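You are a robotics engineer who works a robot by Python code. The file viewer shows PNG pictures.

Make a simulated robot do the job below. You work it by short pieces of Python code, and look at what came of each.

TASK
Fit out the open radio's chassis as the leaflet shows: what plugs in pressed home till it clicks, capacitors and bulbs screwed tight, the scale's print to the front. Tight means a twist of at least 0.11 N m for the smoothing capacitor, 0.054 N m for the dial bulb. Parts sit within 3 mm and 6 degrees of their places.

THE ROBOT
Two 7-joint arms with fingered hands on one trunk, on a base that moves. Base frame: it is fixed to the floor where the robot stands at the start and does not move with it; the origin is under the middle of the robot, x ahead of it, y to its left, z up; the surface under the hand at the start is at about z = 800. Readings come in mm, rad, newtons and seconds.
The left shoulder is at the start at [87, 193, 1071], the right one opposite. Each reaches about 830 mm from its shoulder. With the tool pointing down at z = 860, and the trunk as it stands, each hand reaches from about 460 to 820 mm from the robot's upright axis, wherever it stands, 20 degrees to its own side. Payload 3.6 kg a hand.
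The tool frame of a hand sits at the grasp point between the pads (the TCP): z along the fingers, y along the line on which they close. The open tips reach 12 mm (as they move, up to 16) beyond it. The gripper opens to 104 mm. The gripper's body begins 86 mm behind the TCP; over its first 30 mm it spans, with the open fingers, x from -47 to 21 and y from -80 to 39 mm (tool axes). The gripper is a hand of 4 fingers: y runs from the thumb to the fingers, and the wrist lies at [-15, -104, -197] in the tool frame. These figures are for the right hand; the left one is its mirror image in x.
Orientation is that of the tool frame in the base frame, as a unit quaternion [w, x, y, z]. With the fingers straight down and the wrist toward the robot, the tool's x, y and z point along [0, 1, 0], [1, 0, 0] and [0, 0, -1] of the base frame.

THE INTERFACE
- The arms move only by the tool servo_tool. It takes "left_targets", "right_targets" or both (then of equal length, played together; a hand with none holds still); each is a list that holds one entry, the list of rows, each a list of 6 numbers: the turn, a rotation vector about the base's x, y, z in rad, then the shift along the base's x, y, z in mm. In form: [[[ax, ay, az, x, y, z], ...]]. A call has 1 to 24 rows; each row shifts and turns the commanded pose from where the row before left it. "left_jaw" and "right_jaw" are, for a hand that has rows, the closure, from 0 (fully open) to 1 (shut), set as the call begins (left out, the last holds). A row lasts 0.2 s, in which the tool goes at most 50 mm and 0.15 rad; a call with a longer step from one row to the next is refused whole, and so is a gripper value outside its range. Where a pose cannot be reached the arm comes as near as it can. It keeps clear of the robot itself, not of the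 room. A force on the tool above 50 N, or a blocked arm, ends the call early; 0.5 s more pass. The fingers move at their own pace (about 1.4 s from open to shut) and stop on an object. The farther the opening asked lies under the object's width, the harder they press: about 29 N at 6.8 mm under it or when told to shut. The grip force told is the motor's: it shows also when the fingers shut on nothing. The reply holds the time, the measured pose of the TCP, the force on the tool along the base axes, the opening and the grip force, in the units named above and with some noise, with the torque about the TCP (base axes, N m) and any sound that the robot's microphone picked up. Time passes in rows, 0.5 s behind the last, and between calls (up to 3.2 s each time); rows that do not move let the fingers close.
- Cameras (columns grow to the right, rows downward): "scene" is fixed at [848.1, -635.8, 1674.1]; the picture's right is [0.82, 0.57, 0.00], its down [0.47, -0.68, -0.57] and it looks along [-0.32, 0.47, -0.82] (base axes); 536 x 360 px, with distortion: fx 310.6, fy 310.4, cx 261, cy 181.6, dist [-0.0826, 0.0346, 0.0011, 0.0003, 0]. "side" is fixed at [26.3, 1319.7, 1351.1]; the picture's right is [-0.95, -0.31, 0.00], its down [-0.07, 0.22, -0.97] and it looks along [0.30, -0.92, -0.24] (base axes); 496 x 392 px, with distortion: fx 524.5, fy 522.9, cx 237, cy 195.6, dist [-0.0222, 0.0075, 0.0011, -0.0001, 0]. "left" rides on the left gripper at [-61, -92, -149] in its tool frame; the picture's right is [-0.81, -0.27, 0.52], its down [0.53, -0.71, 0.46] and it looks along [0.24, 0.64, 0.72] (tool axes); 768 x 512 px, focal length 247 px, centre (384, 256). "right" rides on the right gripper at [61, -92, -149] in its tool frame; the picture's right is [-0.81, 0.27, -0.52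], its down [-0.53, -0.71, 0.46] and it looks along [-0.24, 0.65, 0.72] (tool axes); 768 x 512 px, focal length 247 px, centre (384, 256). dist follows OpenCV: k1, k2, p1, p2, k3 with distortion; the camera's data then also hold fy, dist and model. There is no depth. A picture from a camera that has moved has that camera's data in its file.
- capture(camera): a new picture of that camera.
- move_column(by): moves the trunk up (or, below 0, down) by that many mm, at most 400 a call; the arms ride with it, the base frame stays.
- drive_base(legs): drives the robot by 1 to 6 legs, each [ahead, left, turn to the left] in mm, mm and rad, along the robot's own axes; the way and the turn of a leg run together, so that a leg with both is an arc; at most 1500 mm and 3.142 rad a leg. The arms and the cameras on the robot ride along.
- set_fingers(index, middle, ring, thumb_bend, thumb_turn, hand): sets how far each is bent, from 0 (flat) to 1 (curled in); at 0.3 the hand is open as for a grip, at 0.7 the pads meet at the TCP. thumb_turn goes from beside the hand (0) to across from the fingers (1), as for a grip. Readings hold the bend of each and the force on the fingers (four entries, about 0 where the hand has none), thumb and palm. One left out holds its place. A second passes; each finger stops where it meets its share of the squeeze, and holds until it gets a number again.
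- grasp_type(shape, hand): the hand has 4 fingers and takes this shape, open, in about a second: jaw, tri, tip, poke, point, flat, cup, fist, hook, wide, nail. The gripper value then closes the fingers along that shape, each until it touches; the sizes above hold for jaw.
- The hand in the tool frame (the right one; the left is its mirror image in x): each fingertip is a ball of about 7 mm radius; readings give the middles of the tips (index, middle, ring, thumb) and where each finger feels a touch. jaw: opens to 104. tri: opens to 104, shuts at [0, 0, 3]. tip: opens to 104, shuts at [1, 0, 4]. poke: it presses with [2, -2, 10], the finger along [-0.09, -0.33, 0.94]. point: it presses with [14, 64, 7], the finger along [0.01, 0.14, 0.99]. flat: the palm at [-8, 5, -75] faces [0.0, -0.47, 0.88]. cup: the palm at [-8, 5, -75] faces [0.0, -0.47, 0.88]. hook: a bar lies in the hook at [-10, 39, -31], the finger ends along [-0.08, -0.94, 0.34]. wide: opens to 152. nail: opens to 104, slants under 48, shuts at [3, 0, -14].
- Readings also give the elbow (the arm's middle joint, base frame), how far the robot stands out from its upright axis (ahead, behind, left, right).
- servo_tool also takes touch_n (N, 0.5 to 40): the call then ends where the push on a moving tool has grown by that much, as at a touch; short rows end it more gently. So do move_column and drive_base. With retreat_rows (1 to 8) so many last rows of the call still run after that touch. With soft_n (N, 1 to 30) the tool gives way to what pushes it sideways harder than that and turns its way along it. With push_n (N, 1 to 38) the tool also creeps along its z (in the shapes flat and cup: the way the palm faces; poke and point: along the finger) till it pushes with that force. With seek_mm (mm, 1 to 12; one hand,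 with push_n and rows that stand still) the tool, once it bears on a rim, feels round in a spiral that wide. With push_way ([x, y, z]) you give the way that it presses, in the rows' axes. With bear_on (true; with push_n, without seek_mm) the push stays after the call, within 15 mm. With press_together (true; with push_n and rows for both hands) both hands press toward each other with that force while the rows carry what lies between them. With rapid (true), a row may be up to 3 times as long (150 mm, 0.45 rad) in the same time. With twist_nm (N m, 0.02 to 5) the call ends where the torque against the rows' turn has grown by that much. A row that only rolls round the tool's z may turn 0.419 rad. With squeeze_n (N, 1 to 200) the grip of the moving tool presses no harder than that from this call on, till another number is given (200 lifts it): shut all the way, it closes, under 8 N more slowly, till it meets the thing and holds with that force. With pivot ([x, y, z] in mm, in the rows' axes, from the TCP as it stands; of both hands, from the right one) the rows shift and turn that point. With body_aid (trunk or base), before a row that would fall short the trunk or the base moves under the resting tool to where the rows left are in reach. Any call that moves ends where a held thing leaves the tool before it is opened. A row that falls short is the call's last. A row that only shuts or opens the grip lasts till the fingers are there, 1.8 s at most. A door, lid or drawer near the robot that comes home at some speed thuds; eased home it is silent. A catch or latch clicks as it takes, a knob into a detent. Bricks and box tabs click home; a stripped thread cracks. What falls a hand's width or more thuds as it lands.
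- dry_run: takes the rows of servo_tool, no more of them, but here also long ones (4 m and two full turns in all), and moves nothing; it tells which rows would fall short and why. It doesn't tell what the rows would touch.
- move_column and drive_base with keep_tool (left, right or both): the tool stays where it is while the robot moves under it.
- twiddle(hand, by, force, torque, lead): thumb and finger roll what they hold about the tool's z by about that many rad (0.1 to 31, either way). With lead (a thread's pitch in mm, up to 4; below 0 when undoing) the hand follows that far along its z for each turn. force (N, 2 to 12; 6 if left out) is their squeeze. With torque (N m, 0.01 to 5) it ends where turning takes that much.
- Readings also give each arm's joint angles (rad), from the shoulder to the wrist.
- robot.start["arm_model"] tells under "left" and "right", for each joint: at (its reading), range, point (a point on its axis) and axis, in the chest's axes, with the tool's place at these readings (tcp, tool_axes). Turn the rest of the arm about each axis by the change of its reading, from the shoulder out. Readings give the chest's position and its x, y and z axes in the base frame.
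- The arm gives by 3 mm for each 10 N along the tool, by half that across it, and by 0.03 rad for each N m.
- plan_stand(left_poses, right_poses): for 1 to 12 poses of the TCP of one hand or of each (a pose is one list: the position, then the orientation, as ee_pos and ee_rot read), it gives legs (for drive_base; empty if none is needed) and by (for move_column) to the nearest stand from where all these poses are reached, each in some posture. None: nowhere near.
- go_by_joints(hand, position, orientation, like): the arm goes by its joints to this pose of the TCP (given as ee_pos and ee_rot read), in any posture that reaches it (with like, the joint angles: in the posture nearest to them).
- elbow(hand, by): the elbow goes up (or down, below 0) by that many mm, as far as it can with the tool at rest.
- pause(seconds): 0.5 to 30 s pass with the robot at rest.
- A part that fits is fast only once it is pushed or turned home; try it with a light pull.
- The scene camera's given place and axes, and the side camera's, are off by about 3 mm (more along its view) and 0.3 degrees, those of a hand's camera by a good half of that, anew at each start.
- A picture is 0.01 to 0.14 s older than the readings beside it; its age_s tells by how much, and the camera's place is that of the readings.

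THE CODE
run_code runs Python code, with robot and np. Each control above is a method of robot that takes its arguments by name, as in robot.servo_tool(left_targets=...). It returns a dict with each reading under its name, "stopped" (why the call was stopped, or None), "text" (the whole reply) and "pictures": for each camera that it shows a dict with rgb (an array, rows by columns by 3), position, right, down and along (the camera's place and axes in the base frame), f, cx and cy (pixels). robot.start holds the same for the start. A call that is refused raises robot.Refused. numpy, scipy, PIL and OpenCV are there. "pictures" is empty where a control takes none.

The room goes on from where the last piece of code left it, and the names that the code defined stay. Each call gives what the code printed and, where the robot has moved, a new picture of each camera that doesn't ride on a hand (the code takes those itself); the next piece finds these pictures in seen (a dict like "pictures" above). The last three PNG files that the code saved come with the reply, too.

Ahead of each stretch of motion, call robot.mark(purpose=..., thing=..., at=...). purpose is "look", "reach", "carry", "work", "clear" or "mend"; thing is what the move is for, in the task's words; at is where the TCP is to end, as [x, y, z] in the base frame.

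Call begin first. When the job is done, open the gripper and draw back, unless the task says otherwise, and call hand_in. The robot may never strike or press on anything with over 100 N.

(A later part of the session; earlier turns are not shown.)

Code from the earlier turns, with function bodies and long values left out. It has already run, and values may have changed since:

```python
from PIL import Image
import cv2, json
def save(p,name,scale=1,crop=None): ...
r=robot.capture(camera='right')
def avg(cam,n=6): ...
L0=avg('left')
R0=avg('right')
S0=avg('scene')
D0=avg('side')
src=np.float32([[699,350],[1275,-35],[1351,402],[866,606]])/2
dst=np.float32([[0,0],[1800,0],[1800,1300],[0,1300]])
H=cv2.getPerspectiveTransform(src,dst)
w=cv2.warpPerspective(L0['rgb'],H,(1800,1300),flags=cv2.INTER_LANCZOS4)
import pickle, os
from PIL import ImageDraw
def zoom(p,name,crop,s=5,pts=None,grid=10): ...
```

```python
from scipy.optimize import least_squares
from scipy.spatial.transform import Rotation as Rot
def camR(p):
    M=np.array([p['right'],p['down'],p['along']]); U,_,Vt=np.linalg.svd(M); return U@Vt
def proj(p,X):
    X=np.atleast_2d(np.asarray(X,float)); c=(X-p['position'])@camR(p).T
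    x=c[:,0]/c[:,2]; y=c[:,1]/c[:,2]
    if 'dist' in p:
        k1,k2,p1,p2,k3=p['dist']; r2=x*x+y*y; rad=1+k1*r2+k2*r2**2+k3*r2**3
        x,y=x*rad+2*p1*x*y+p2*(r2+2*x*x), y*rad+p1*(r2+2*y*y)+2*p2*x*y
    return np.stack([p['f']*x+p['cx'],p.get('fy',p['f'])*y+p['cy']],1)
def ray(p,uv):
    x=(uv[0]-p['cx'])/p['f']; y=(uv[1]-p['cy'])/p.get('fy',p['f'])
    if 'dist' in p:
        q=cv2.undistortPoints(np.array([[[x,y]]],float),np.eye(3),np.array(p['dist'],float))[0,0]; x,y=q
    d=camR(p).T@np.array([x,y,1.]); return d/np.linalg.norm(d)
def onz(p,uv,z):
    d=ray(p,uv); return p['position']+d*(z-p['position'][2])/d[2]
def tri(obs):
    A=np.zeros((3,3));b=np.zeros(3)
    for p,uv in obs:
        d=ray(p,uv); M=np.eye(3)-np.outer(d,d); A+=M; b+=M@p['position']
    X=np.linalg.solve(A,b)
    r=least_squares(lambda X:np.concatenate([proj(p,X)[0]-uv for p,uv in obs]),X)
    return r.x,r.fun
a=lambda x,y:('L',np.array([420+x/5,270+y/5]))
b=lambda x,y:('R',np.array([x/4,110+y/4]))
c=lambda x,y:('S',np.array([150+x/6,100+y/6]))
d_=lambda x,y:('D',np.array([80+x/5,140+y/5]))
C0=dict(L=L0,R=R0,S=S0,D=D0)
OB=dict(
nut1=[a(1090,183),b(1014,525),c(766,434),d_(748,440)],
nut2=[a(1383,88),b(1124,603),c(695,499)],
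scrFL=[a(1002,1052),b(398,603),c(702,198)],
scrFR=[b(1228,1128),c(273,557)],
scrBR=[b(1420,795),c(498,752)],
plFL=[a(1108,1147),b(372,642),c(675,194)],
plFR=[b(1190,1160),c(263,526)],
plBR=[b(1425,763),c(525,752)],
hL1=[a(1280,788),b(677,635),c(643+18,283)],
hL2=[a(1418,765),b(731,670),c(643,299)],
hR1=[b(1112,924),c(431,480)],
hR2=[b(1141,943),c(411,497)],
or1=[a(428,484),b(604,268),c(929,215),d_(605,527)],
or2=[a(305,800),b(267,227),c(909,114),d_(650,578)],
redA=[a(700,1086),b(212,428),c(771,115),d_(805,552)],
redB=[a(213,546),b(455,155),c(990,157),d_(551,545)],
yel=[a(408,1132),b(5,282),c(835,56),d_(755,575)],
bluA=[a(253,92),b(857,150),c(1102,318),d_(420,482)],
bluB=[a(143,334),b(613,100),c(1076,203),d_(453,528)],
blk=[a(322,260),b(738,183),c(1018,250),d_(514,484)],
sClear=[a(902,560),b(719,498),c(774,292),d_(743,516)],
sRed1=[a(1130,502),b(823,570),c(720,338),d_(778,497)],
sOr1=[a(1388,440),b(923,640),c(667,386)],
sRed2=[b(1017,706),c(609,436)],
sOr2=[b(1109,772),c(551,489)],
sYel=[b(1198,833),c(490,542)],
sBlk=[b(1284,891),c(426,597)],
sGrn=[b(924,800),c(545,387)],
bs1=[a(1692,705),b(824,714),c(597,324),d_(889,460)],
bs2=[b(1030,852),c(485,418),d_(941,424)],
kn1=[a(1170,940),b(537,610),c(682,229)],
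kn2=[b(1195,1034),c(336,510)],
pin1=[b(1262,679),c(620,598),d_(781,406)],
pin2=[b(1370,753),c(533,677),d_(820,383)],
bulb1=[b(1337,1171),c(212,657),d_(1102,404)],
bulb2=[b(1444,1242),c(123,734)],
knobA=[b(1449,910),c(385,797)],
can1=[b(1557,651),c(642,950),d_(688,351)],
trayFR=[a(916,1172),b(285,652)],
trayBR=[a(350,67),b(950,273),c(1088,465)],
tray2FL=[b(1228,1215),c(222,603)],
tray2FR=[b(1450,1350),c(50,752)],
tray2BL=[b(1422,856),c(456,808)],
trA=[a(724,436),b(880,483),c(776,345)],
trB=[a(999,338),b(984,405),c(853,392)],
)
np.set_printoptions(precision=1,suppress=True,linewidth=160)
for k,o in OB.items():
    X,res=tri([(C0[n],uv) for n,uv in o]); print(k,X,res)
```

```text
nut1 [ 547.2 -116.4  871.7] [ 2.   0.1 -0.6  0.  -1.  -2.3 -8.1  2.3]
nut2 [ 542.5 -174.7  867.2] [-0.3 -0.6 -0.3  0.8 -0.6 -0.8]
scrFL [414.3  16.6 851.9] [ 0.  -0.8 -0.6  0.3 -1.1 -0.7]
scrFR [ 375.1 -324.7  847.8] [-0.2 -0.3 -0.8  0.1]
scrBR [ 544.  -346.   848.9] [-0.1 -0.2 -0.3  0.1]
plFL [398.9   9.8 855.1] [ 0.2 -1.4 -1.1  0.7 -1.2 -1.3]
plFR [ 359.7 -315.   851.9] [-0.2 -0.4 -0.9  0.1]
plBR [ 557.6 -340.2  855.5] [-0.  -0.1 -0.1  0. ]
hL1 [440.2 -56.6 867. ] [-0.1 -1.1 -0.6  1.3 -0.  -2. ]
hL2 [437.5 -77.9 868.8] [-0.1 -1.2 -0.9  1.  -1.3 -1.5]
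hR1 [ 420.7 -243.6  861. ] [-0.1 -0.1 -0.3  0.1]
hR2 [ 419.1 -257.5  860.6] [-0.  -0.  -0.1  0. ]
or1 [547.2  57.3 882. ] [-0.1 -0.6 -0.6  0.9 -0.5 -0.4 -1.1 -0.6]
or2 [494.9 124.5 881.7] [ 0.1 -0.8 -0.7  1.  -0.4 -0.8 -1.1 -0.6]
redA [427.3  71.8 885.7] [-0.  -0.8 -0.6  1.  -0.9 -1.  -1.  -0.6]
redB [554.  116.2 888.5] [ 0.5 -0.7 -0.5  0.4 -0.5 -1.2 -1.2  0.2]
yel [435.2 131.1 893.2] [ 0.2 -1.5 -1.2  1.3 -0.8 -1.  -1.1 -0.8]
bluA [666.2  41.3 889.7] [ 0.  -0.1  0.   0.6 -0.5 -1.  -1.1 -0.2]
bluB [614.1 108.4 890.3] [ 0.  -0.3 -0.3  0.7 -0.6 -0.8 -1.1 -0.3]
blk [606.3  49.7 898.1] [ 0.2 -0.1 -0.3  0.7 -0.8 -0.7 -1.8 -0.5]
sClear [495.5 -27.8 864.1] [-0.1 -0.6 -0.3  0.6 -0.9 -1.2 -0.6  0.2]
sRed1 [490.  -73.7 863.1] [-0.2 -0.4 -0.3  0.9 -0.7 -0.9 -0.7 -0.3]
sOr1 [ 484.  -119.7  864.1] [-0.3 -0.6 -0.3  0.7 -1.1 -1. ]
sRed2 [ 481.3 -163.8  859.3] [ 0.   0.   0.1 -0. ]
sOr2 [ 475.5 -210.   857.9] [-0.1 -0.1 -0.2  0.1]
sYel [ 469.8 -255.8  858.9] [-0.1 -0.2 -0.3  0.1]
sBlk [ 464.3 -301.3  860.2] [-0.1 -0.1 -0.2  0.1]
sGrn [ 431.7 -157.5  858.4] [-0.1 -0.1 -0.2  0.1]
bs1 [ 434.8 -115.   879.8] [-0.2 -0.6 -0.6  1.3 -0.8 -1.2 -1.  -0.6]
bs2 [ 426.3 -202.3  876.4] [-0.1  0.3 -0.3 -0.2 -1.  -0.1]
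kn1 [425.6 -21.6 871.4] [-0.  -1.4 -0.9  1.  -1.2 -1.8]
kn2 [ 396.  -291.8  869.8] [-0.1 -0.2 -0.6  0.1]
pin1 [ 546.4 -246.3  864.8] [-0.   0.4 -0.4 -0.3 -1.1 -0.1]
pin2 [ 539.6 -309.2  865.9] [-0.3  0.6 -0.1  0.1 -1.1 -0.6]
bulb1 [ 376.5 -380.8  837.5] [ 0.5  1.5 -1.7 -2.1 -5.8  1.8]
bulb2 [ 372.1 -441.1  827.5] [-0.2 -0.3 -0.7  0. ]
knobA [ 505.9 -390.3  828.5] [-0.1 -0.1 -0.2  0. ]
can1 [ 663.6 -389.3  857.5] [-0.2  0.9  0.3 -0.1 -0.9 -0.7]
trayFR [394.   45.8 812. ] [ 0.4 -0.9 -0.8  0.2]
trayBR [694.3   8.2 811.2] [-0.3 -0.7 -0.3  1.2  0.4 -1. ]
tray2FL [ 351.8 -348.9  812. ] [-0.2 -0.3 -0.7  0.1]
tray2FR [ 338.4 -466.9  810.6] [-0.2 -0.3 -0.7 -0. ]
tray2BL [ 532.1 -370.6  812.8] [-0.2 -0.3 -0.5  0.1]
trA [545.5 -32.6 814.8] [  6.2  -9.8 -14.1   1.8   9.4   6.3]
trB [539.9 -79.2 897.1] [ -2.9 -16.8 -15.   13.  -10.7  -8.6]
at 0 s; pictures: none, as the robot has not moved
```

```python
S=robot.start
def q2R(q): return Rot.from_quat([q[1],q[2],q[3],q[0]]).as_matrix()
def R2q(R):
    q=Rot.from_matrix(R).as_quat(); return [float(q[3]),float(q[0]),float(q[1]),float(q[2])]
RD=np.array([[0,1,0],[1,0,0],[0,0,-1.]]).T
def Rz(deg): return Rot.from_euler('z',deg,degrees=True).as_matrix()
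def down(yaw): return Rz(yaw)@RD
def pose(p,yaw): return [float(v) for v in p]+R2q(down(yaw))
print('speaker',onz(S0,c(778,1359)[1],803),onz(S0,c(853,1234)[1],803),onz(S0,c(703,1335)[1],803),onz(S0,c(792,1394)[1],803),onz(S0,c(889,1233)[1],803))
print('cans',onz(S0,c(642,950)[1],857),onz(S0,c(548,1056)[1],857))
print('knobs',onz(S0,c(385,797)[1],830),onz(S0,c(298,865)[1],830))
print('blocks',onz(S0,c(286,718)[1],832),onz(S0,c(197,800)[1],835))
print('scale',onz(S0,c(770,612)[1],850),onz(S0,c(578,820)[1],850))
Lp=[pose((666,41,875),-7),pose((614,108,875),-7),pose((427,72,870),-7),pose((435,131,870),-7),pose((547,-116,925),-7),pose((542,-175,925),-7),pose((464,-301,920),-7),pose((432,-157,900),-7)]
Rp=[pose((376,-381,830),-7),pose((372,-441,830),-7),pose((435,-115,890),-7),pose((663,-389,845),-7),pose((490,-74,900),-7),pose((426,-22,875),-7),pose((385,-152,900),-7)]
for kw in [dict(left_poses=Lp),dict(right_poses=Rp),dict(left_poses=Lp,right_poses=Rp),dict(right_poses=Rp+[pose((800,-480,860),-7)]),dict(left_poses=Lp,right_poses=Rp+[pose((800,-480,860),-7)])]:
    try:
        r=robot.plan_stand(**kw); print(r['text'])
    except Exception as e: print(e)
```

```text
speaker [ 807.2 -492.2  803. ] [ 806.  -428.7  803. ] [ 774.8 -502.7  803. ] [ 819.9 -500.7  803. ] [ 819.1 -419.2  803. ]
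cans [ 663.  -389.8  857. ] [ 657.3 -453.9  857. ]
knobs [ 506.9 -390.3  830. ] [ 495.4 -442.7  830. ]
blocks [ 438.3 -386.1  832. ] [ 433.8 -446.8  835. ]
scale [ 610.6 -202.2  850. ] [ 598.6 -352.1  850. ]
legs: [[0.0, -150.0, 0.0]]
by: 0.0
legs: [[0.0, -75.0, 0.0]]
by: 100.0
legs: [[150.0, -150.0, 0.0]]
by: 200.0
legs: [[150.0, -225.0, 0.0], [0.0, 0.0, 0.524]]
by: 200.0
legs: [[150.0, -150.0, 0.0], [0.0, 0.0, 0.262]]
by: 200.0
at 0 s; pictures: scene, side
```

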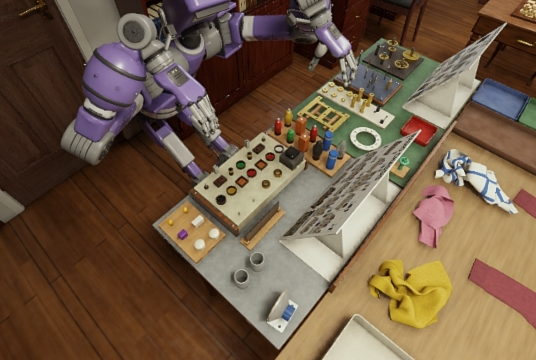

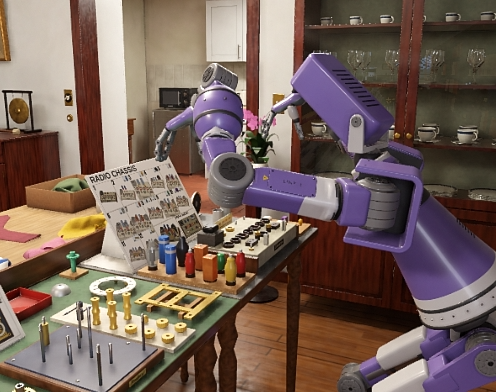

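```python
AM=S['arm_model']
def fk(h,q,cp,cA,allp=False):
    m=AM[h]; T=np.eye(4); pts=[]
    for i in range(7):
        ax=np.array(m['axis'][i]);ax=ax/np.linalg.norm(ax); p=np.array(m['point'][i])
        pts.append(T[:3,:3]@p+T[:3,3])
        R=cv2.Rodrigues(ax*(q[i]-m['at'][i]))[0]; M=np.eye(4); M[:3,:3]=R; M[:3,3]=p-R@p; T=T@M
    P=T[:3,:3]@np.array(m['tcp'])+T[:3,3]; R=T[:3,:3]@np.array(m['tool_axes']).T
    C=np.array(cA).T
    if allp: return cp+C@P, C@R, [cp+C@p for p in pts]
    return cp+C@P, C@R
cp0=np.array(S['chest position']); cA0=np.array(S['chest axes'])
for h in ['left','right']:
    P,R,pts=fk(h,S[h+'_joint angles'],cp0,cA0,True); print(P,R.round(2).tolist(),np.array(pts))
def ik(h,P,R,q0,cp,cA,w=1.0):
    lo,hi=np.array(AM[h]['range']).T; mid=(lo+hi)/2; half=(hi-lo)/2
    def f(q):
        p,r=fk(h,q,cp,cA); 
        return np.concatenate([p-P,300*cv2.Rodrigues(r@R.T)[0].ravel(),w*((q-mid)/half)**4])
    r=least_squares(f,np.clip(q0,lo+1e-3,hi-1e-3),bounds=(lo,hi),max_nfev=60)
    return r.x,np.linalg.norm(r.fun[:6]),np.min(np.minimum(r.x-lo,hi-r.x))
import time
def chk(h,pts,bx,by,dz=0,yaw=-7,hd=0):
    out=[]
    cp=Rz(hd)@cp0+np.array([bx,by,dz]); cA=cA0@Rz(hd).T
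    for p in pts:
        y=p[3] if len(p)>3 else yaw
        q,e,m=ik(h,np.array(p[:3],float),down(y),np.array(S[h+'_joint angles']),cp,cA)
        out.append((e,m,q))
    return out
LP=[(666,41,875),(666,41,990),(614,108,875),(427,72,870),(427,72,1000),(435,131,870),(435,131,1000),(547,-116,925),(542,-175,925),(542,-175,1020),(464,-301,920),(464,-301,1020),(432,-157,900),(432,-157,1020)]
RP=[(376,-381,830),(376,-381,950),(372,-441,830),(435,-115,890),(435,-115,980),(663,-389,845),(490,-74,900),(490,-74,1020),(426,-22,875),(426,-22,990),(385,-152,900),(385,-152,1000),(795,-462,860)]
t=time.time()
np.set_printoptions(precision=2,suppress=True,linewidth=200)
for bx,by in [(0,-150),(-60,-150),(50,-150),(0,-200)]:
    print(bx,by)
    for h,pts in [('left',LP),('right',RP)]:
        o=chk(h,pts,bx,by); print(h,' '.join('%.0f/%.2f'%(e,m) for e,m,q in o))
print(time.time()-t)
for p,(e,m,q) in zip(LP,chk('left',LP,0,-150)): print(p,q)
for p,(e,m,q) in zip(RP,chk('right',RP,0,-150)): print(p,q)
```

```text
[ 574.8   90.1 1126. ] [[-0.0, 1.0, -0.0], [1.0, 0.0, 0.0], [0.0, -0.0, -1.0]] [[  86.3  124.9 1069.4]
 [  86.3  192.9 1069.4]
 [ 172.6  228.  1078.6]
 [ 380.   289.7 1120.1]
 [ 427.3  238.2 1186.9]
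 [ 470.8  104.8 1323.5]
 [ 503.8  104.9 1279.5]]
[ 398.7 -273.1 1148.7] [[0.0, 1.0, 0.0], [1.0, -0.0, -0.0], [-0.0, 0.0, -1.0]] [[  86.3 -124.3 1069.4]
 [  86.3 -192.3 1069.4]
 [ 122.4 -277.9 1081. ]
 [ 219.1 -469.  1132.8]
 [ 253.9 -424.3 1211. ]
 [ 294.1 -288.  1345.8]
 [ 327.3 -288.  1301.9]]
0 -150
left 0/0.49 0/0.43 0/0.59 0/0.01 0/0.13 0/0.11 0/0.22 0/0.44 0/0.51 0/0.43 0/0.40 0/0.40 0/0.22 0/0.35
right 42/0.00 30/0.00 26/0.00 0/0.34 0/0.34 0/0.72 0/0.35 0/0.35 0/0.34 0/0.32 0/0.11 0/0.21 12/0.00
-60 -150
left 0/0.60 0/0.46 0/0.53 0/0.23 0/0.33 0/0.33 0/0.42 0/0.47 0/0.54 0/0.51 0/0.40 0/0.39 0/0.42 0/0.02
right 0/0.03 0/0.06 0/0.08 0/0.36 0/0.39 0/0.65 0/0.53 0/0.40 0/0.38 0/0.38 0/0.28 0/0.32 61/0.00
50 -150
left 0/0.43 0/0.37 0/0.54 37/0.00 6/0.00 11/0.00 0/0.07 0/0.37 0/0.35 0/0.41 0/0.37 0/0.35 0/0.07 0/0.21
right 82/0.00 66/0.00 60/0.00 0/0.21 0/0.24 0/0.62 0/0.41 0/0.30 0/0.28 0/0.27 3/0.00 0/0.10 0/0.31
0 -200
left 0/0.51 0/0.46 0/0.55 0/0.07 0/0.18 0/0.21 0/0.31 0/0.47 0/0.45 0/0.38 0/0.48 0/0.39 0/0.12 0/0.26
right 45/0.00 34/0.00 43/0.00 0/0.43 0/0.34 0/0.66 0/0.39 0/0.34 0/0.19 0/0.23 0/0.25 0/0.23 4/0.00
7.868658065795898
(666, 41, 875) [ 1.59  0.51 -0.58  1.5   0.67 -1.52  0.36]
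(666, 41, 990) [ 1.98  0.6  -0.85  1.42  0.96 -1.57  0.46]
(614, 108, 875) [ 1.56  0.85 -0.68  1.72  0.92 -1.42  0.45]
(427, 72, 870) [ 1.83  1.38 -1.22  2.5   1.   -1.28  1.05]
(427, 72, 1000) [ 2.25  1.29 -1.12  2.38  1.44 -1.55  0.96]
(435, 131, 870) [ 1.32  1.55 -0.72  2.4   1.1  -1.11  0.83]
(435, 131, 1000) [ 1.8   1.41 -0.67  2.29  1.45 -1.53  0.71]
(547, -116, 925) [ 2.11  0.55 -1.33  1.95  0.99 -1.57  1.2 ]
(542, -175, 925) [ 2.26  0.39 -1.5   1.86  1.05 -1.5   1.35]
(542, -175, 1020) [ 2.44  0.37 -1.42  1.76  1.25 -1.57  1.26]
(464, -301, 920) [ 2.39  0.   -1.61  1.78  1.13 -1.55  1.68]
(464, -301, 1020) [ 2.57  0.   -1.48  1.68  1.33 -1.61  1.55]
(432, -157, 900) [ 2.32  0.46 -1.61  2.3   1.06 -1.6   1.72]
(432, -157, 1020) [ 2.57  0.47 -1.43  2.17  1.4  -1.64  1.57]
(376, -381, 830) [ 0.85  1.04 -0.27  2.51 -2.38  1.7  -2.15]
(376, -381, 950) [ 1.55  1.14 -0.43  2.51 -1.86  1.93 -1.98]
(372, -441, 830) [ 0.47  2.07 -0.32  2.51 -2.43  0.72 -1.55]
(435, -115, 890) [ 2.49  0.25 -1.78  2.17 -1.96  1.58 -1.08]
(435, -115, 980) [ 2.61  0.29 -1.6   2.11 -1.76  1.67 -1.23]
(663, -389, 845) [ 2.08  0.83 -1.52  1.52 -2.14  1.13 -2.2 ]
(490, -74, 900) [ 2.33  0.16 -1.63  1.88 -2.06  1.66 -1.31]
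(490, -74, 1020) [ 2.62  0.17 -1.56  1.77 -1.76  1.66 -1.44]
(426, -22, 875) [ 2.46 -0.06 -1.78  1.91 -1.93  1.59 -1.03]
(426, -22, 990) [ 2.64 -0.01 -1.58  1.83 -1.71  1.68 -1.2 ]
(385, -152, 900) [ 2.55  0.33 -1.76  2.41 -1.9   1.64 -0.94]
(385, -152, 1000) [ 2.68  0.39 -1.51  2.3  -1.63  1.73 -1.14]
(795, -462, 860) [ 2.16  0.36 -1.66  0.33 -1.57  0.87 -3.  ]
at 0 s; pictures: none, as the robot has not moved
```

```python
print('cabinet behind',onz(S0,(240,100),0),onz(S0,(290,68),0),onz(S0,(215,115),0))
print('lamp',onz(R0,(472,398),0),'cab right',onz(R0,(450,438),0),onz(R0,(452,510),0))
print('leaf TL',tri([(L0,np.array([699,350])/2),(R0,np.array([522,8])/2),(S0,np.array([130+1163/4,60+278/4])),(D0,np.array([80+25/5,140+178/5]))]))
print('leaf TR',tri([(R0,np.array([859,318])/2),(S0,np.array([130+826/4,60+693/4])),(D0,np.array([80+440/5,140+80/5]))]))
print('leaf BR',tri([(L0,np.array([1351,402])/2),(R0,np.array([692,517])/2),(S0,np.array([150+776/6,100+845/6]))]))
print('table FR',tri([(R0,np.array([718,930])/2),(S0,np.array([150+13/6,100+750/6])),(D0,np.array([80+1190/5,140+440/5]))]))
save(S0,'a.png',3)
```

```text
cabinet behind [-408.59  868.85   -0.  ] [-304.1  1465.63    0.  ] [-462.63  620.15    0.  ]
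lamp [  847.04 -1571.16     0.  ] cab right [  579.89 -1414.1      0.  ] [  292.2 -1466.7     0. ]
leaf TL (array([ 868.15,  105.35, 1065.65]), array([ 0.65,  0.09,  0.  , -0.09, -0.26, -0.5 , -0.82, -0.3 ]))
leaf TR (array([ 816.98, -308.79, 1062.97]), array([-0.52,  0.72, -0.53, -0.04, -1.53, -1.54]))
leaf BR (array([ 669.28, -290.34,  804.11]), array([-0.98, -1.02, -0.13,  1.53, -1.41, -0.92]))
table FR (array([ 314.02, -475.79,  797.33]), array([-0.49,  0.07, -0.82,  0.24, -0.99, -0.32]))
at 0 s; pictures: a.png
```

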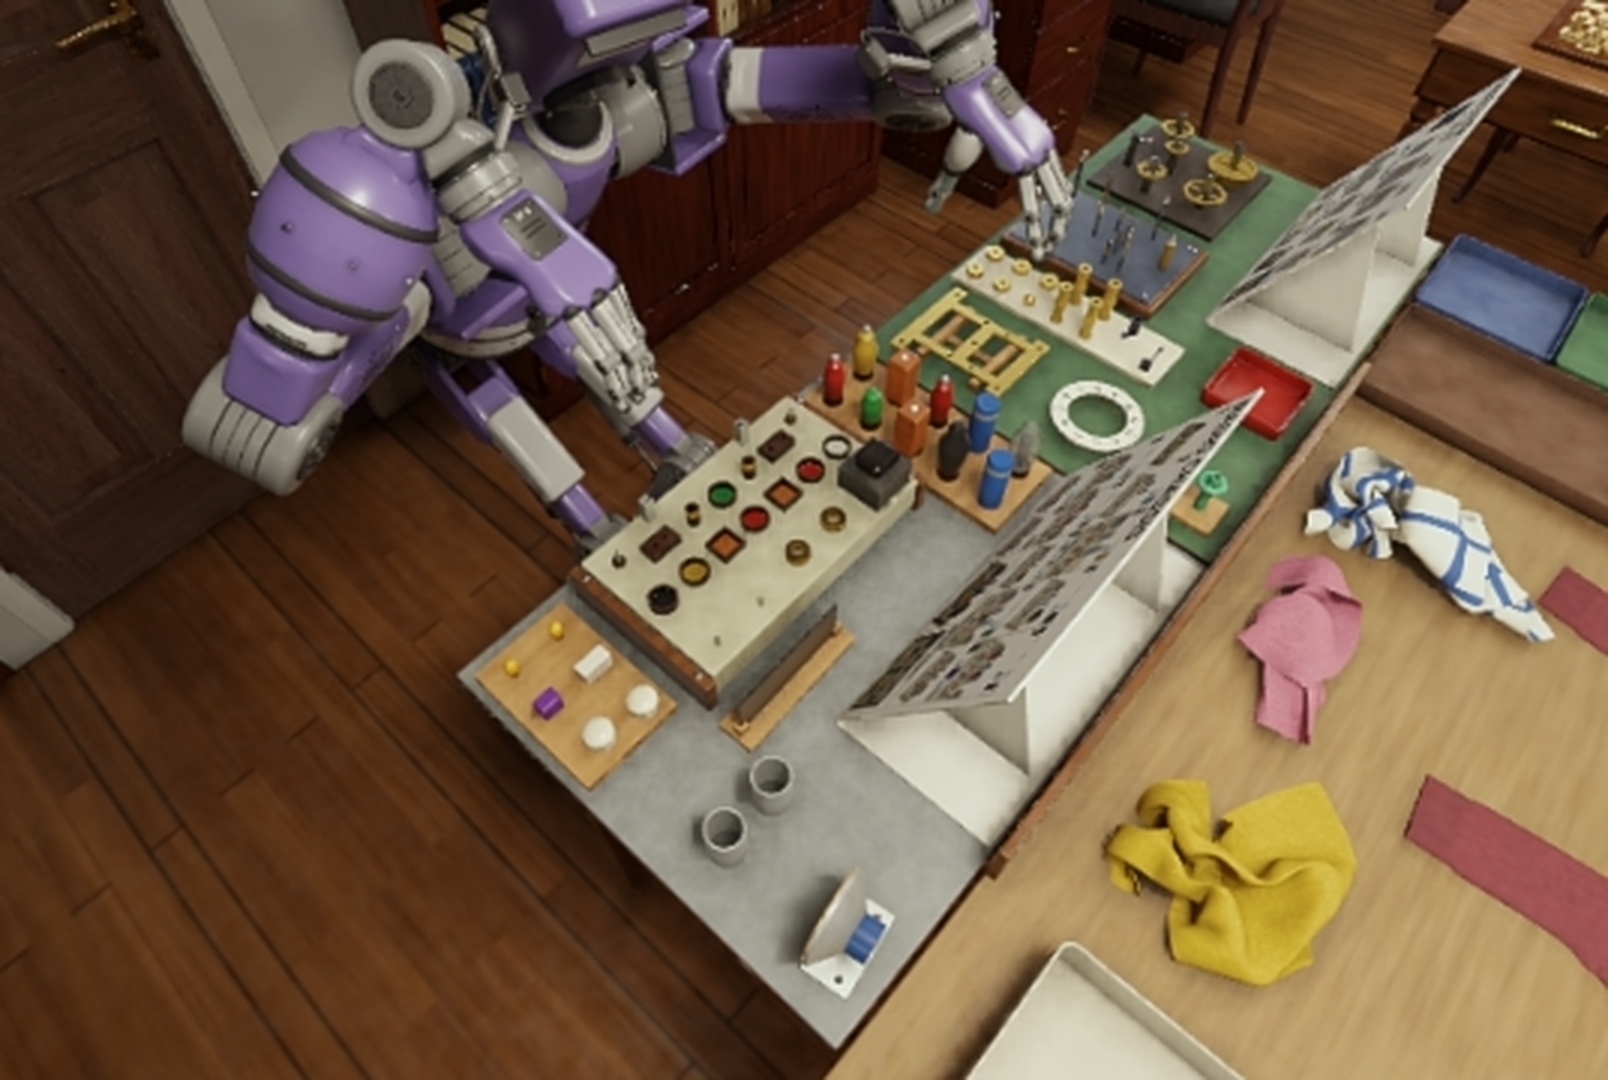

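```python
LOG=[]
def show(r,h=None):
    global last; last=r
    for hh in ([h] if h else ['left','right']):
        if hh+'_ee_pos' not in r: continue
        R=q2R(r[hh+'_ee_rot']); yaw=np.degrees(np.arctan2(R[1,1],R[0,1]))
        print(hh,'pos',r[hh+'_ee_pos'],'yaw %.1f'%yaw,'z',R[:,2].round(3).tolist(),'F',r[hh+'_ft_force'],'M',r[hh+'_moment'],'w',r[hh+'_width'],'g',r[hh+'_grasp_force'],'ff',r[hh+'_finger forces'])
    known=('left_','right_','clock','trunk','robot x','stands out','chest')
    print('t',r.get('clock'),'stopped:',r.get('stopped'),'|',' / '.join(l for l in r['text'].split('\n') if not l.startswith(known)))
robot.mark(purpose='reach',thing='smoothing capacitor',at=[666,41,875])
r=robot.drive_base(legs=[[-75,-150,0]]); print(r['text'])
r=robot.grasp_type(shape='tip',hand='left'); print(r['text'])
L1=avg('left'); R1=avg('right'); S1=avg('scene'); D1=avg('side')
save(L1,'a.png',2); save(R1,'b.png',2)
```

```text
clock: 2.3
left_ee_pos: [498.8, -60.7, 1126.6]
left_ee_rot: [0.0, 0.706, 0.708, 0.0]
left_ft_force: [-0.3, -0.3, -0.3]
left_moment: [0.02, 0.02, 0.03]
left_width: 103.8
left_grasp_force: 0.1
left_shape: jaw
left_bend: [0.3, 0.3, 0.3, 0.3, 0.97]
left_finger forces: [0.0, 0.1, 0.0, 0.1, 0.1, 0.0]
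left_fingertips: [[-6.1, 57.7, 3.1], [11.7, 59.1, 4.6], [28.1, 59.9, -0.5], [-0.7, -58.7, 2.4]]
left_joint angles: [2.274, 0.384, -0.836, 1.553, 1.007, -2.011, 0.852]
left_elbow: [304.6, 138.0, 1121.7]
right_ee_pos: [323.1, -423.8, 1149.6]
right_ee_rot: [0.0, 0.707, 0.707, -0.001]
right_ft_force: [-0.9, 0.4, 1.3]
right_moment: [-0.02, -0.02, 0.01]
right_width: 103.4
right_grasp_force: 0.0
right_shape: jaw
right_bend: [0.3, 0.3, 0.3, 0.3, 0.97]
right_finger forces: [0.0, 0.0, 0.1, 0.0, 0.0, 0.1]
right_fingertips: [[6.2, 58.1, 3.3], [-11.0, 59.2, 3.8], [-28.2, 58.2, 0.5], [0.9, -59.1, 2.2]]
right_joint angles: [2.48, 1.154, -0.834, 2.063, -1.485, 2.011, -2.264]
right_elbow: [143.1, -619.3, 1133.5]
trunk travel left (down, up): [-300.0, 236.0]
robot x, y, heading: [-72.9, -150.2, -0.001]
stands out: [651.0, 284.0, 366.0, 545.0]
chest position: [-5.1, -151.3, 1081.5]
chest axes: [[0.8266, 0.0001, -0.5627], [0.0, 1.0, 0.0003], [0.5627, -0.0002, 0.8266]]
clock: 3.2
left_ee_pos: [498.7, -60.7, 1126.5]
left_ee_rot: [0.0, 0.706, 0.708, 0.0]
left_ft_force: [-0.7, 0.4, 0.1]
left_moment: [0.01, 0.0, 0.0]
left_width: 103.7
left_grasp_force: 0.0
left_shape: tip
left_bend: [0.3, 0.9, 0.92, 0.3, 0.97]
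left_finger forces: [0.0, 0.0, 0.0, 0.0, 0.0, 0.0]
left_fingertips: [[-0.7, 57.7, 3.3], [8.8, -3.7, -43.0], [25.3, -6.6, -51.4], [-0.7, -58.7, 2.4]]
left_joint angles: [2.274, 0.384, -0.836, 1.555, 1.007, -2.011, 0.853]
left_elbow: [304.6, 138.0, 1121.7]
right_ee_pos: [323.1, -423.7, 1149.7]
right_ee_rot: [0.0, 0.707, 0.707, -0.001]
right_ft_force: [0.4, -0.7, 0.6]
right_moment: [0.02, 0.01, -0.01]
right_width: 103.4
right_grasp_force: 0.0
right_shape: jaw
right_bend: [0.3, 0.3, 0.3, 0.3, 0.97]
right_finger forces: [0.0, 0.0, 0.1, 0.0, 0.0, 0.0]
right_fingertips: [[6.2, 58.1, 3.3], [-11.0, 59.2, 3.8], [-28.2, 58.2, 0.5], [0.9, -59.1, 2.2]]
right_joint angles: [2.48, 1.155, -0.834, 2.063, -1.485, 2.011, -2.264]
right_elbow: [143.1, -619.3, 1133.5]
trunk travel left (down, up): [-300.0, 236.0]
robot x, y, heading: [-73.0, -150.5, -0.001]
stands out: [642.0, 284.0, 366.0, 545.0]
chest position: [-5.2, -151.3, 1081.5]
chest axes: [[0.8266, 0.0, -0.5628], [0.0, 1.0, 0.0], [0.5628, 0.0, 0.8266]]
at 3 s; pictures: scene, side, a.png, b.png
```

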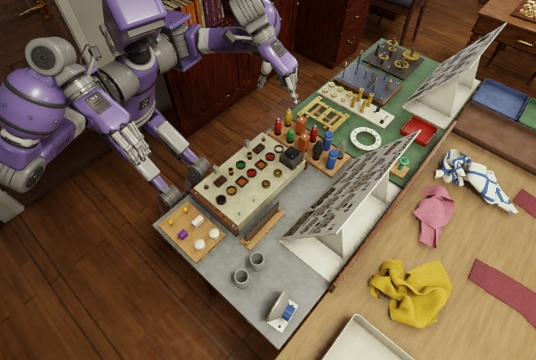

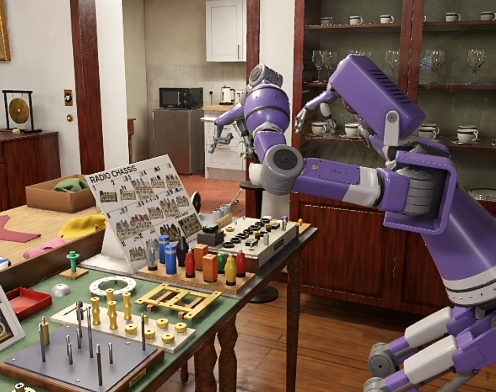

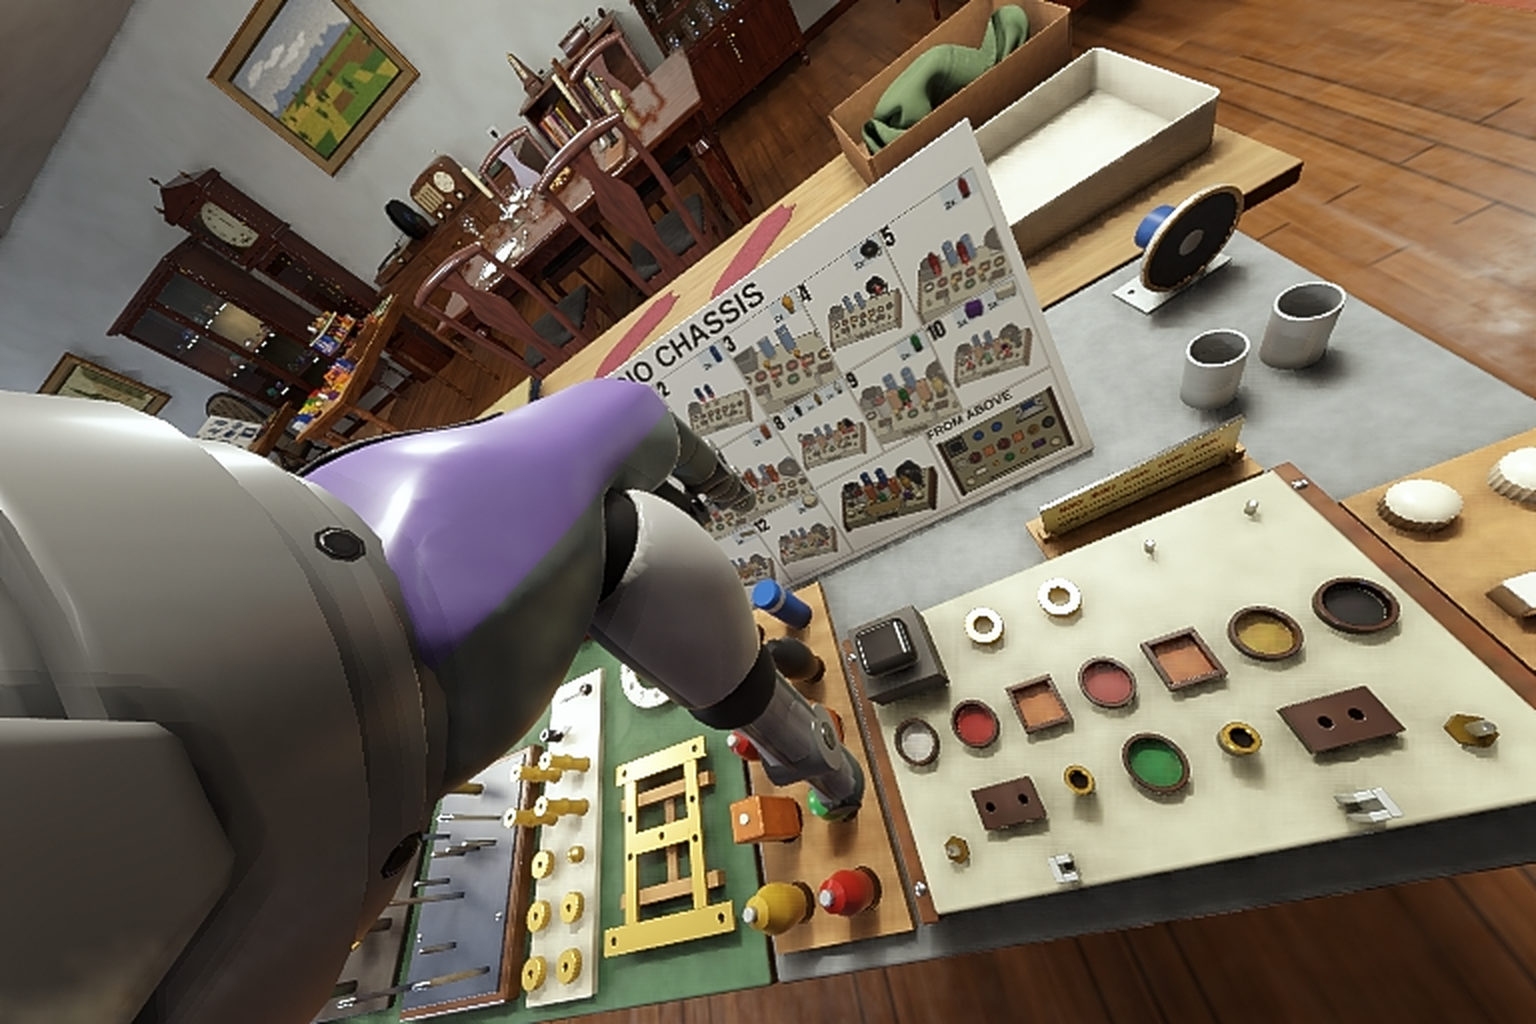

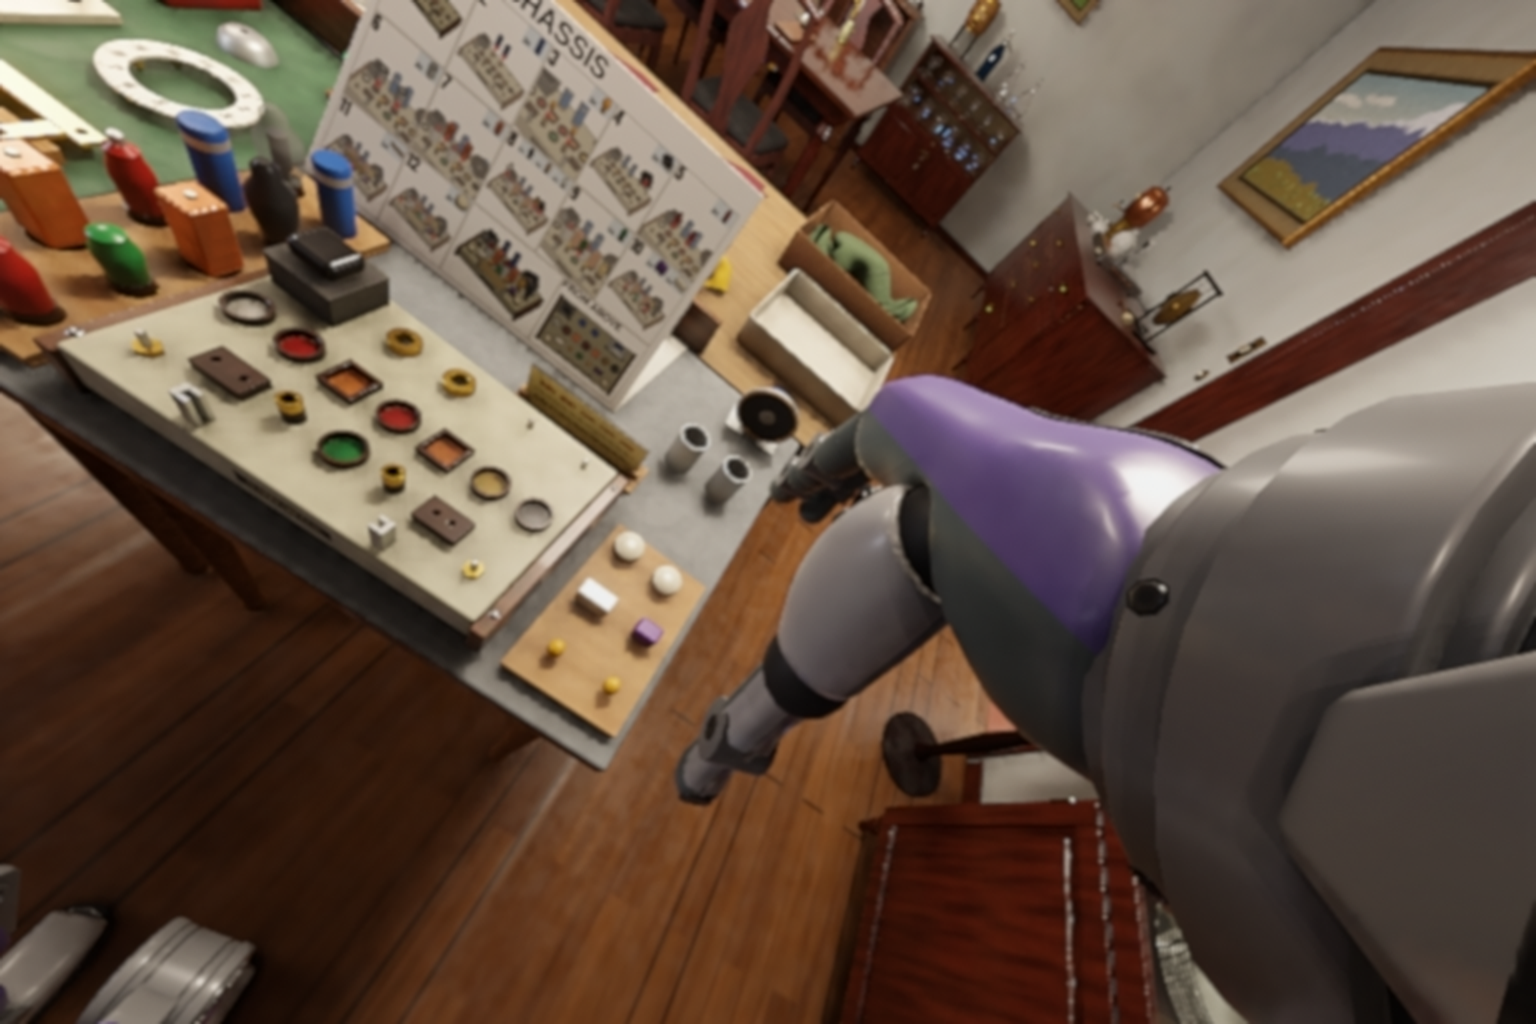

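```python
from scipy.interpolate import PchipInterpolator
last=r
def cur(h): return np.array(last[h+'_ee_pos'],float), q2R(last[h+'_ee_rot'])
def mkrows(P0,R0_,wps,R1=None,v=35.,n=None,rnd=30.,rot_span=(0,1)):
    pts=[np.array(P0,float)]+[np.array(w,float) for w in wps]
    # polyline with rounded corners
    poly=[pts[0]]
    for i in range(1,len(pts)-1):
        a_,b_,c_=pts[i-1],pts[i],pts[i+1]
        l1=np.linalg.norm(b_-a_);l2=np.linalg.norm(c_-b_)
        r1=min(rnd,l1*0.5);r2=min(rnd,l2*0.5)
        p1=b_+(a_-b_)*r1/max(l1,1e-9);p2=b_+(c_-b_)*r2/max(l2,1e-9)
        for t in np.linspace(0,1,9): poly.append((1-t)**2*p1+2*t*(1-t)*b_+t*t*p2)
    poly.append(pts[-1]); poly=np.array(poly)
    s=np.concatenate([[0],np.cumsum(np.linalg.norm(np.diff(poly,axis=0),axis=1)+1e-9)])
    rv=np.zeros(3) if R1 is None else Rot.from_matrix(R1@R0_.T).as_rotvec()
    if n is None: n=int(max(2,np.ceil(max(s[-1]/v,np.linalg.norm(rv)/0.12/(rot_span[1]-rot_span[0]))*1.3)))
    n=min(n,24)
    t=np.arange(n+1)/n; u=0.55*t+0.45*(3*t*t-2*t**3)
    X=np.stack([np.interp(u*s[-1],s,poly[:,k]) for k in range(3)],1)
    ur=np.clip((u-rot_span[0])/(rot_span[1]-rot_span[0]),0,1)
    return [[float(x) for x in np.concatenate([rv*(ur[i+1]-ur[i]),X[i+1]-X[i]])] for i in range(n)]
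def jawv(w): return float(np.clip(1-w/104.,0,1))
def go(h,wps,yaw=None,R=None,w=None,v=35.,n=None,rnd=30.,rot_span=(0,1),dry=False,still=0,**kw):
    P0,R0_=cur(h)
    if yaw is not None: R=down(yaw)
    if np.ndim(wps)==1: wps=[wps]
    rows=mkrows(P0,R0_,wps,R,v,n,rnd,rot_span)+[[0.]*6]*still
    args={h+'_targets':[rows]}
    if dry: print(robot.dry_run(**args)['text']); return
    if w is not None: args[h+'_jaw']=jawv(w)
    r=robot.servo_tool(**args,**kw); show(r,h); LOG.append(r['text']); return r
go('left',[(666,41,930)],yaw=-7,dry=True)
r=go('left',[(666,41,930)],yaw=-7,w=42)
print(r['left_fingertips'],r['left_joint angles'],r['chest position'])
L2=avg('left'); R2=avg('right')
save(L2,'a.png',2); save(R2,'b.png',2)
```

```text
every row is in reach
left fingertips at the last pose, as now bent (base frame): [[724.0, 34.0, 928.0], [665.0, 50.0, 974.0], [663.0, 67.0, 982.0], [608.0, 48.0, 929.0]]
left pos [666.7, 40.6, 930.2] yaw -7.0 z [0.0, 0.0, -1.0] F [-0.4, -0.4, -0.3] M [0.04, 0.01, 0.04] w 42.9 g 0.2 ff [0.1, 0.0, 0.0, 0.0, 0.0, 0.0]
t 5.9 stopped: None | left joints allow a turn about the tool's z of: [0.524, -1.047]
[[0.0, 28.0, 3.7], [9.2, -3.8, -47.4], [24.7, -6.6, -55.7], [-0.5, -28.9, 3.1]] [2.04, 0.463, -1.049, 0.979, 1.011, -1.265, 0.304] [-4.6, -150.6, 1083.2]
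at 6 s; pictures: scene, side, a.png, b.png
```

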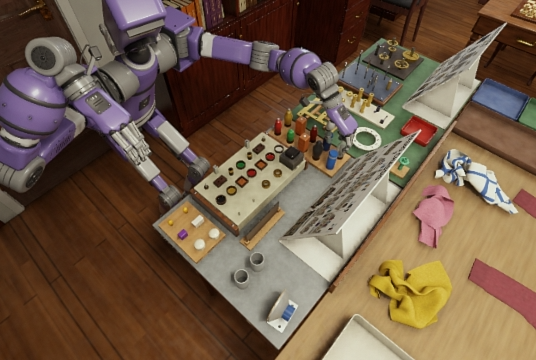

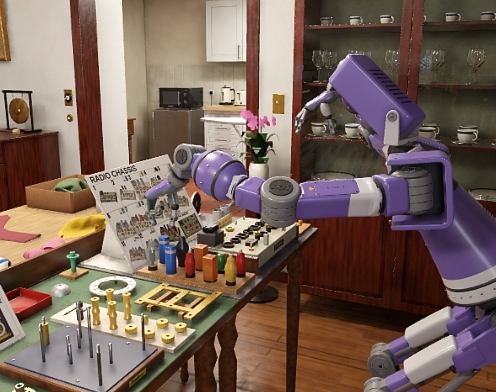

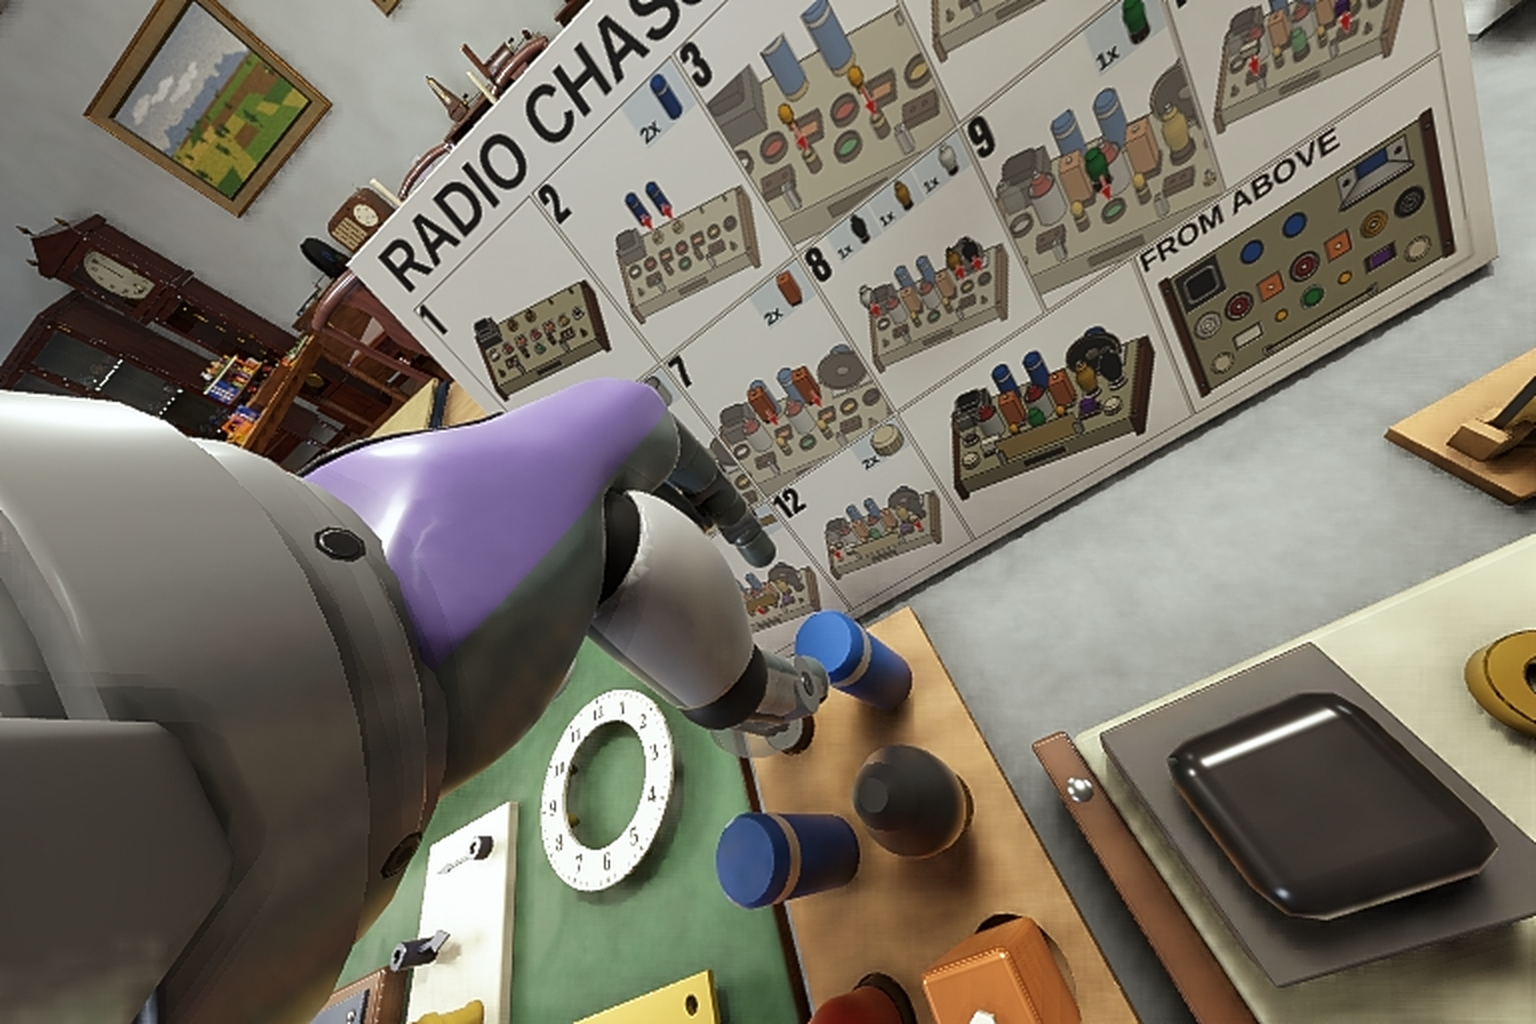

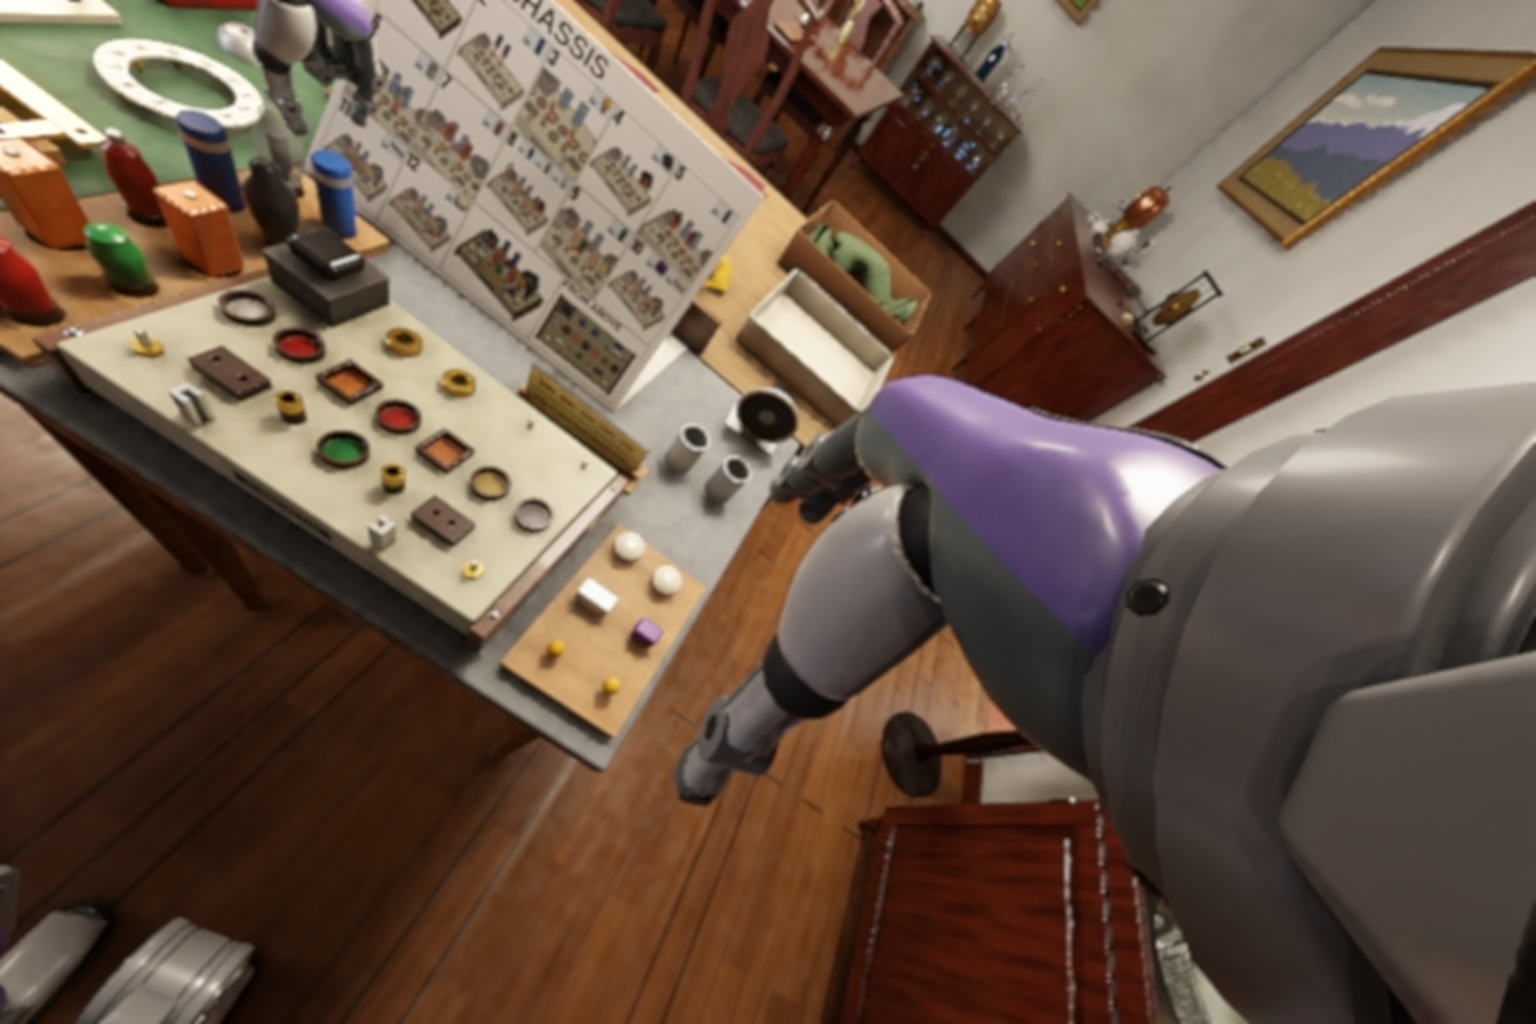

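```python
def ortho(p,O,ex,ey,w,h,res,interp=cv2.INTER_CUBIC):
    u,v=np.meshgrid((np.arange(int(w/res))+0.5)*res,(np.arange(int(h/res))+0.5)*res)
    X=np.array(O)+u[...,None]*np.array(ex)+v[...,None]*np.array(ey)
    uv=proj(p,X.reshape(-1,3)).reshape(u.shape+(2,)).astype(np.float32)-0.5
    front=((X-p['position'])@camR(p)[2])>1
    uv[~front]=-10
    return cv2.remap(p['rgb'],uv[...,0],uv[...,1],interp)
TL=np.array([868.15,105.35,1065.65]);TR=np.array([816.98,-308.79,1063.]);BR=np.array([669.28,-290.34,804.11])
ex=(TR-TL)/np.linalg.norm(TR-TL); ey=(BR-TR); ey-=ex*(ey@ex); ey/=np.linalg.norm(ey)
LEAF=(TL,ex,ey)
save(ortho(L2,TL,ex,ey,420,300,0.25,cv2.INTER_LANCZOS4),'a.png')
save(ortho(L2,TL+160*ex+195*ey,ex,ey,260,105,0.15,cv2.INTER_LANCZOS4),'b.png')
```

```text
at 6 s; pictures: a.png, b.png
```

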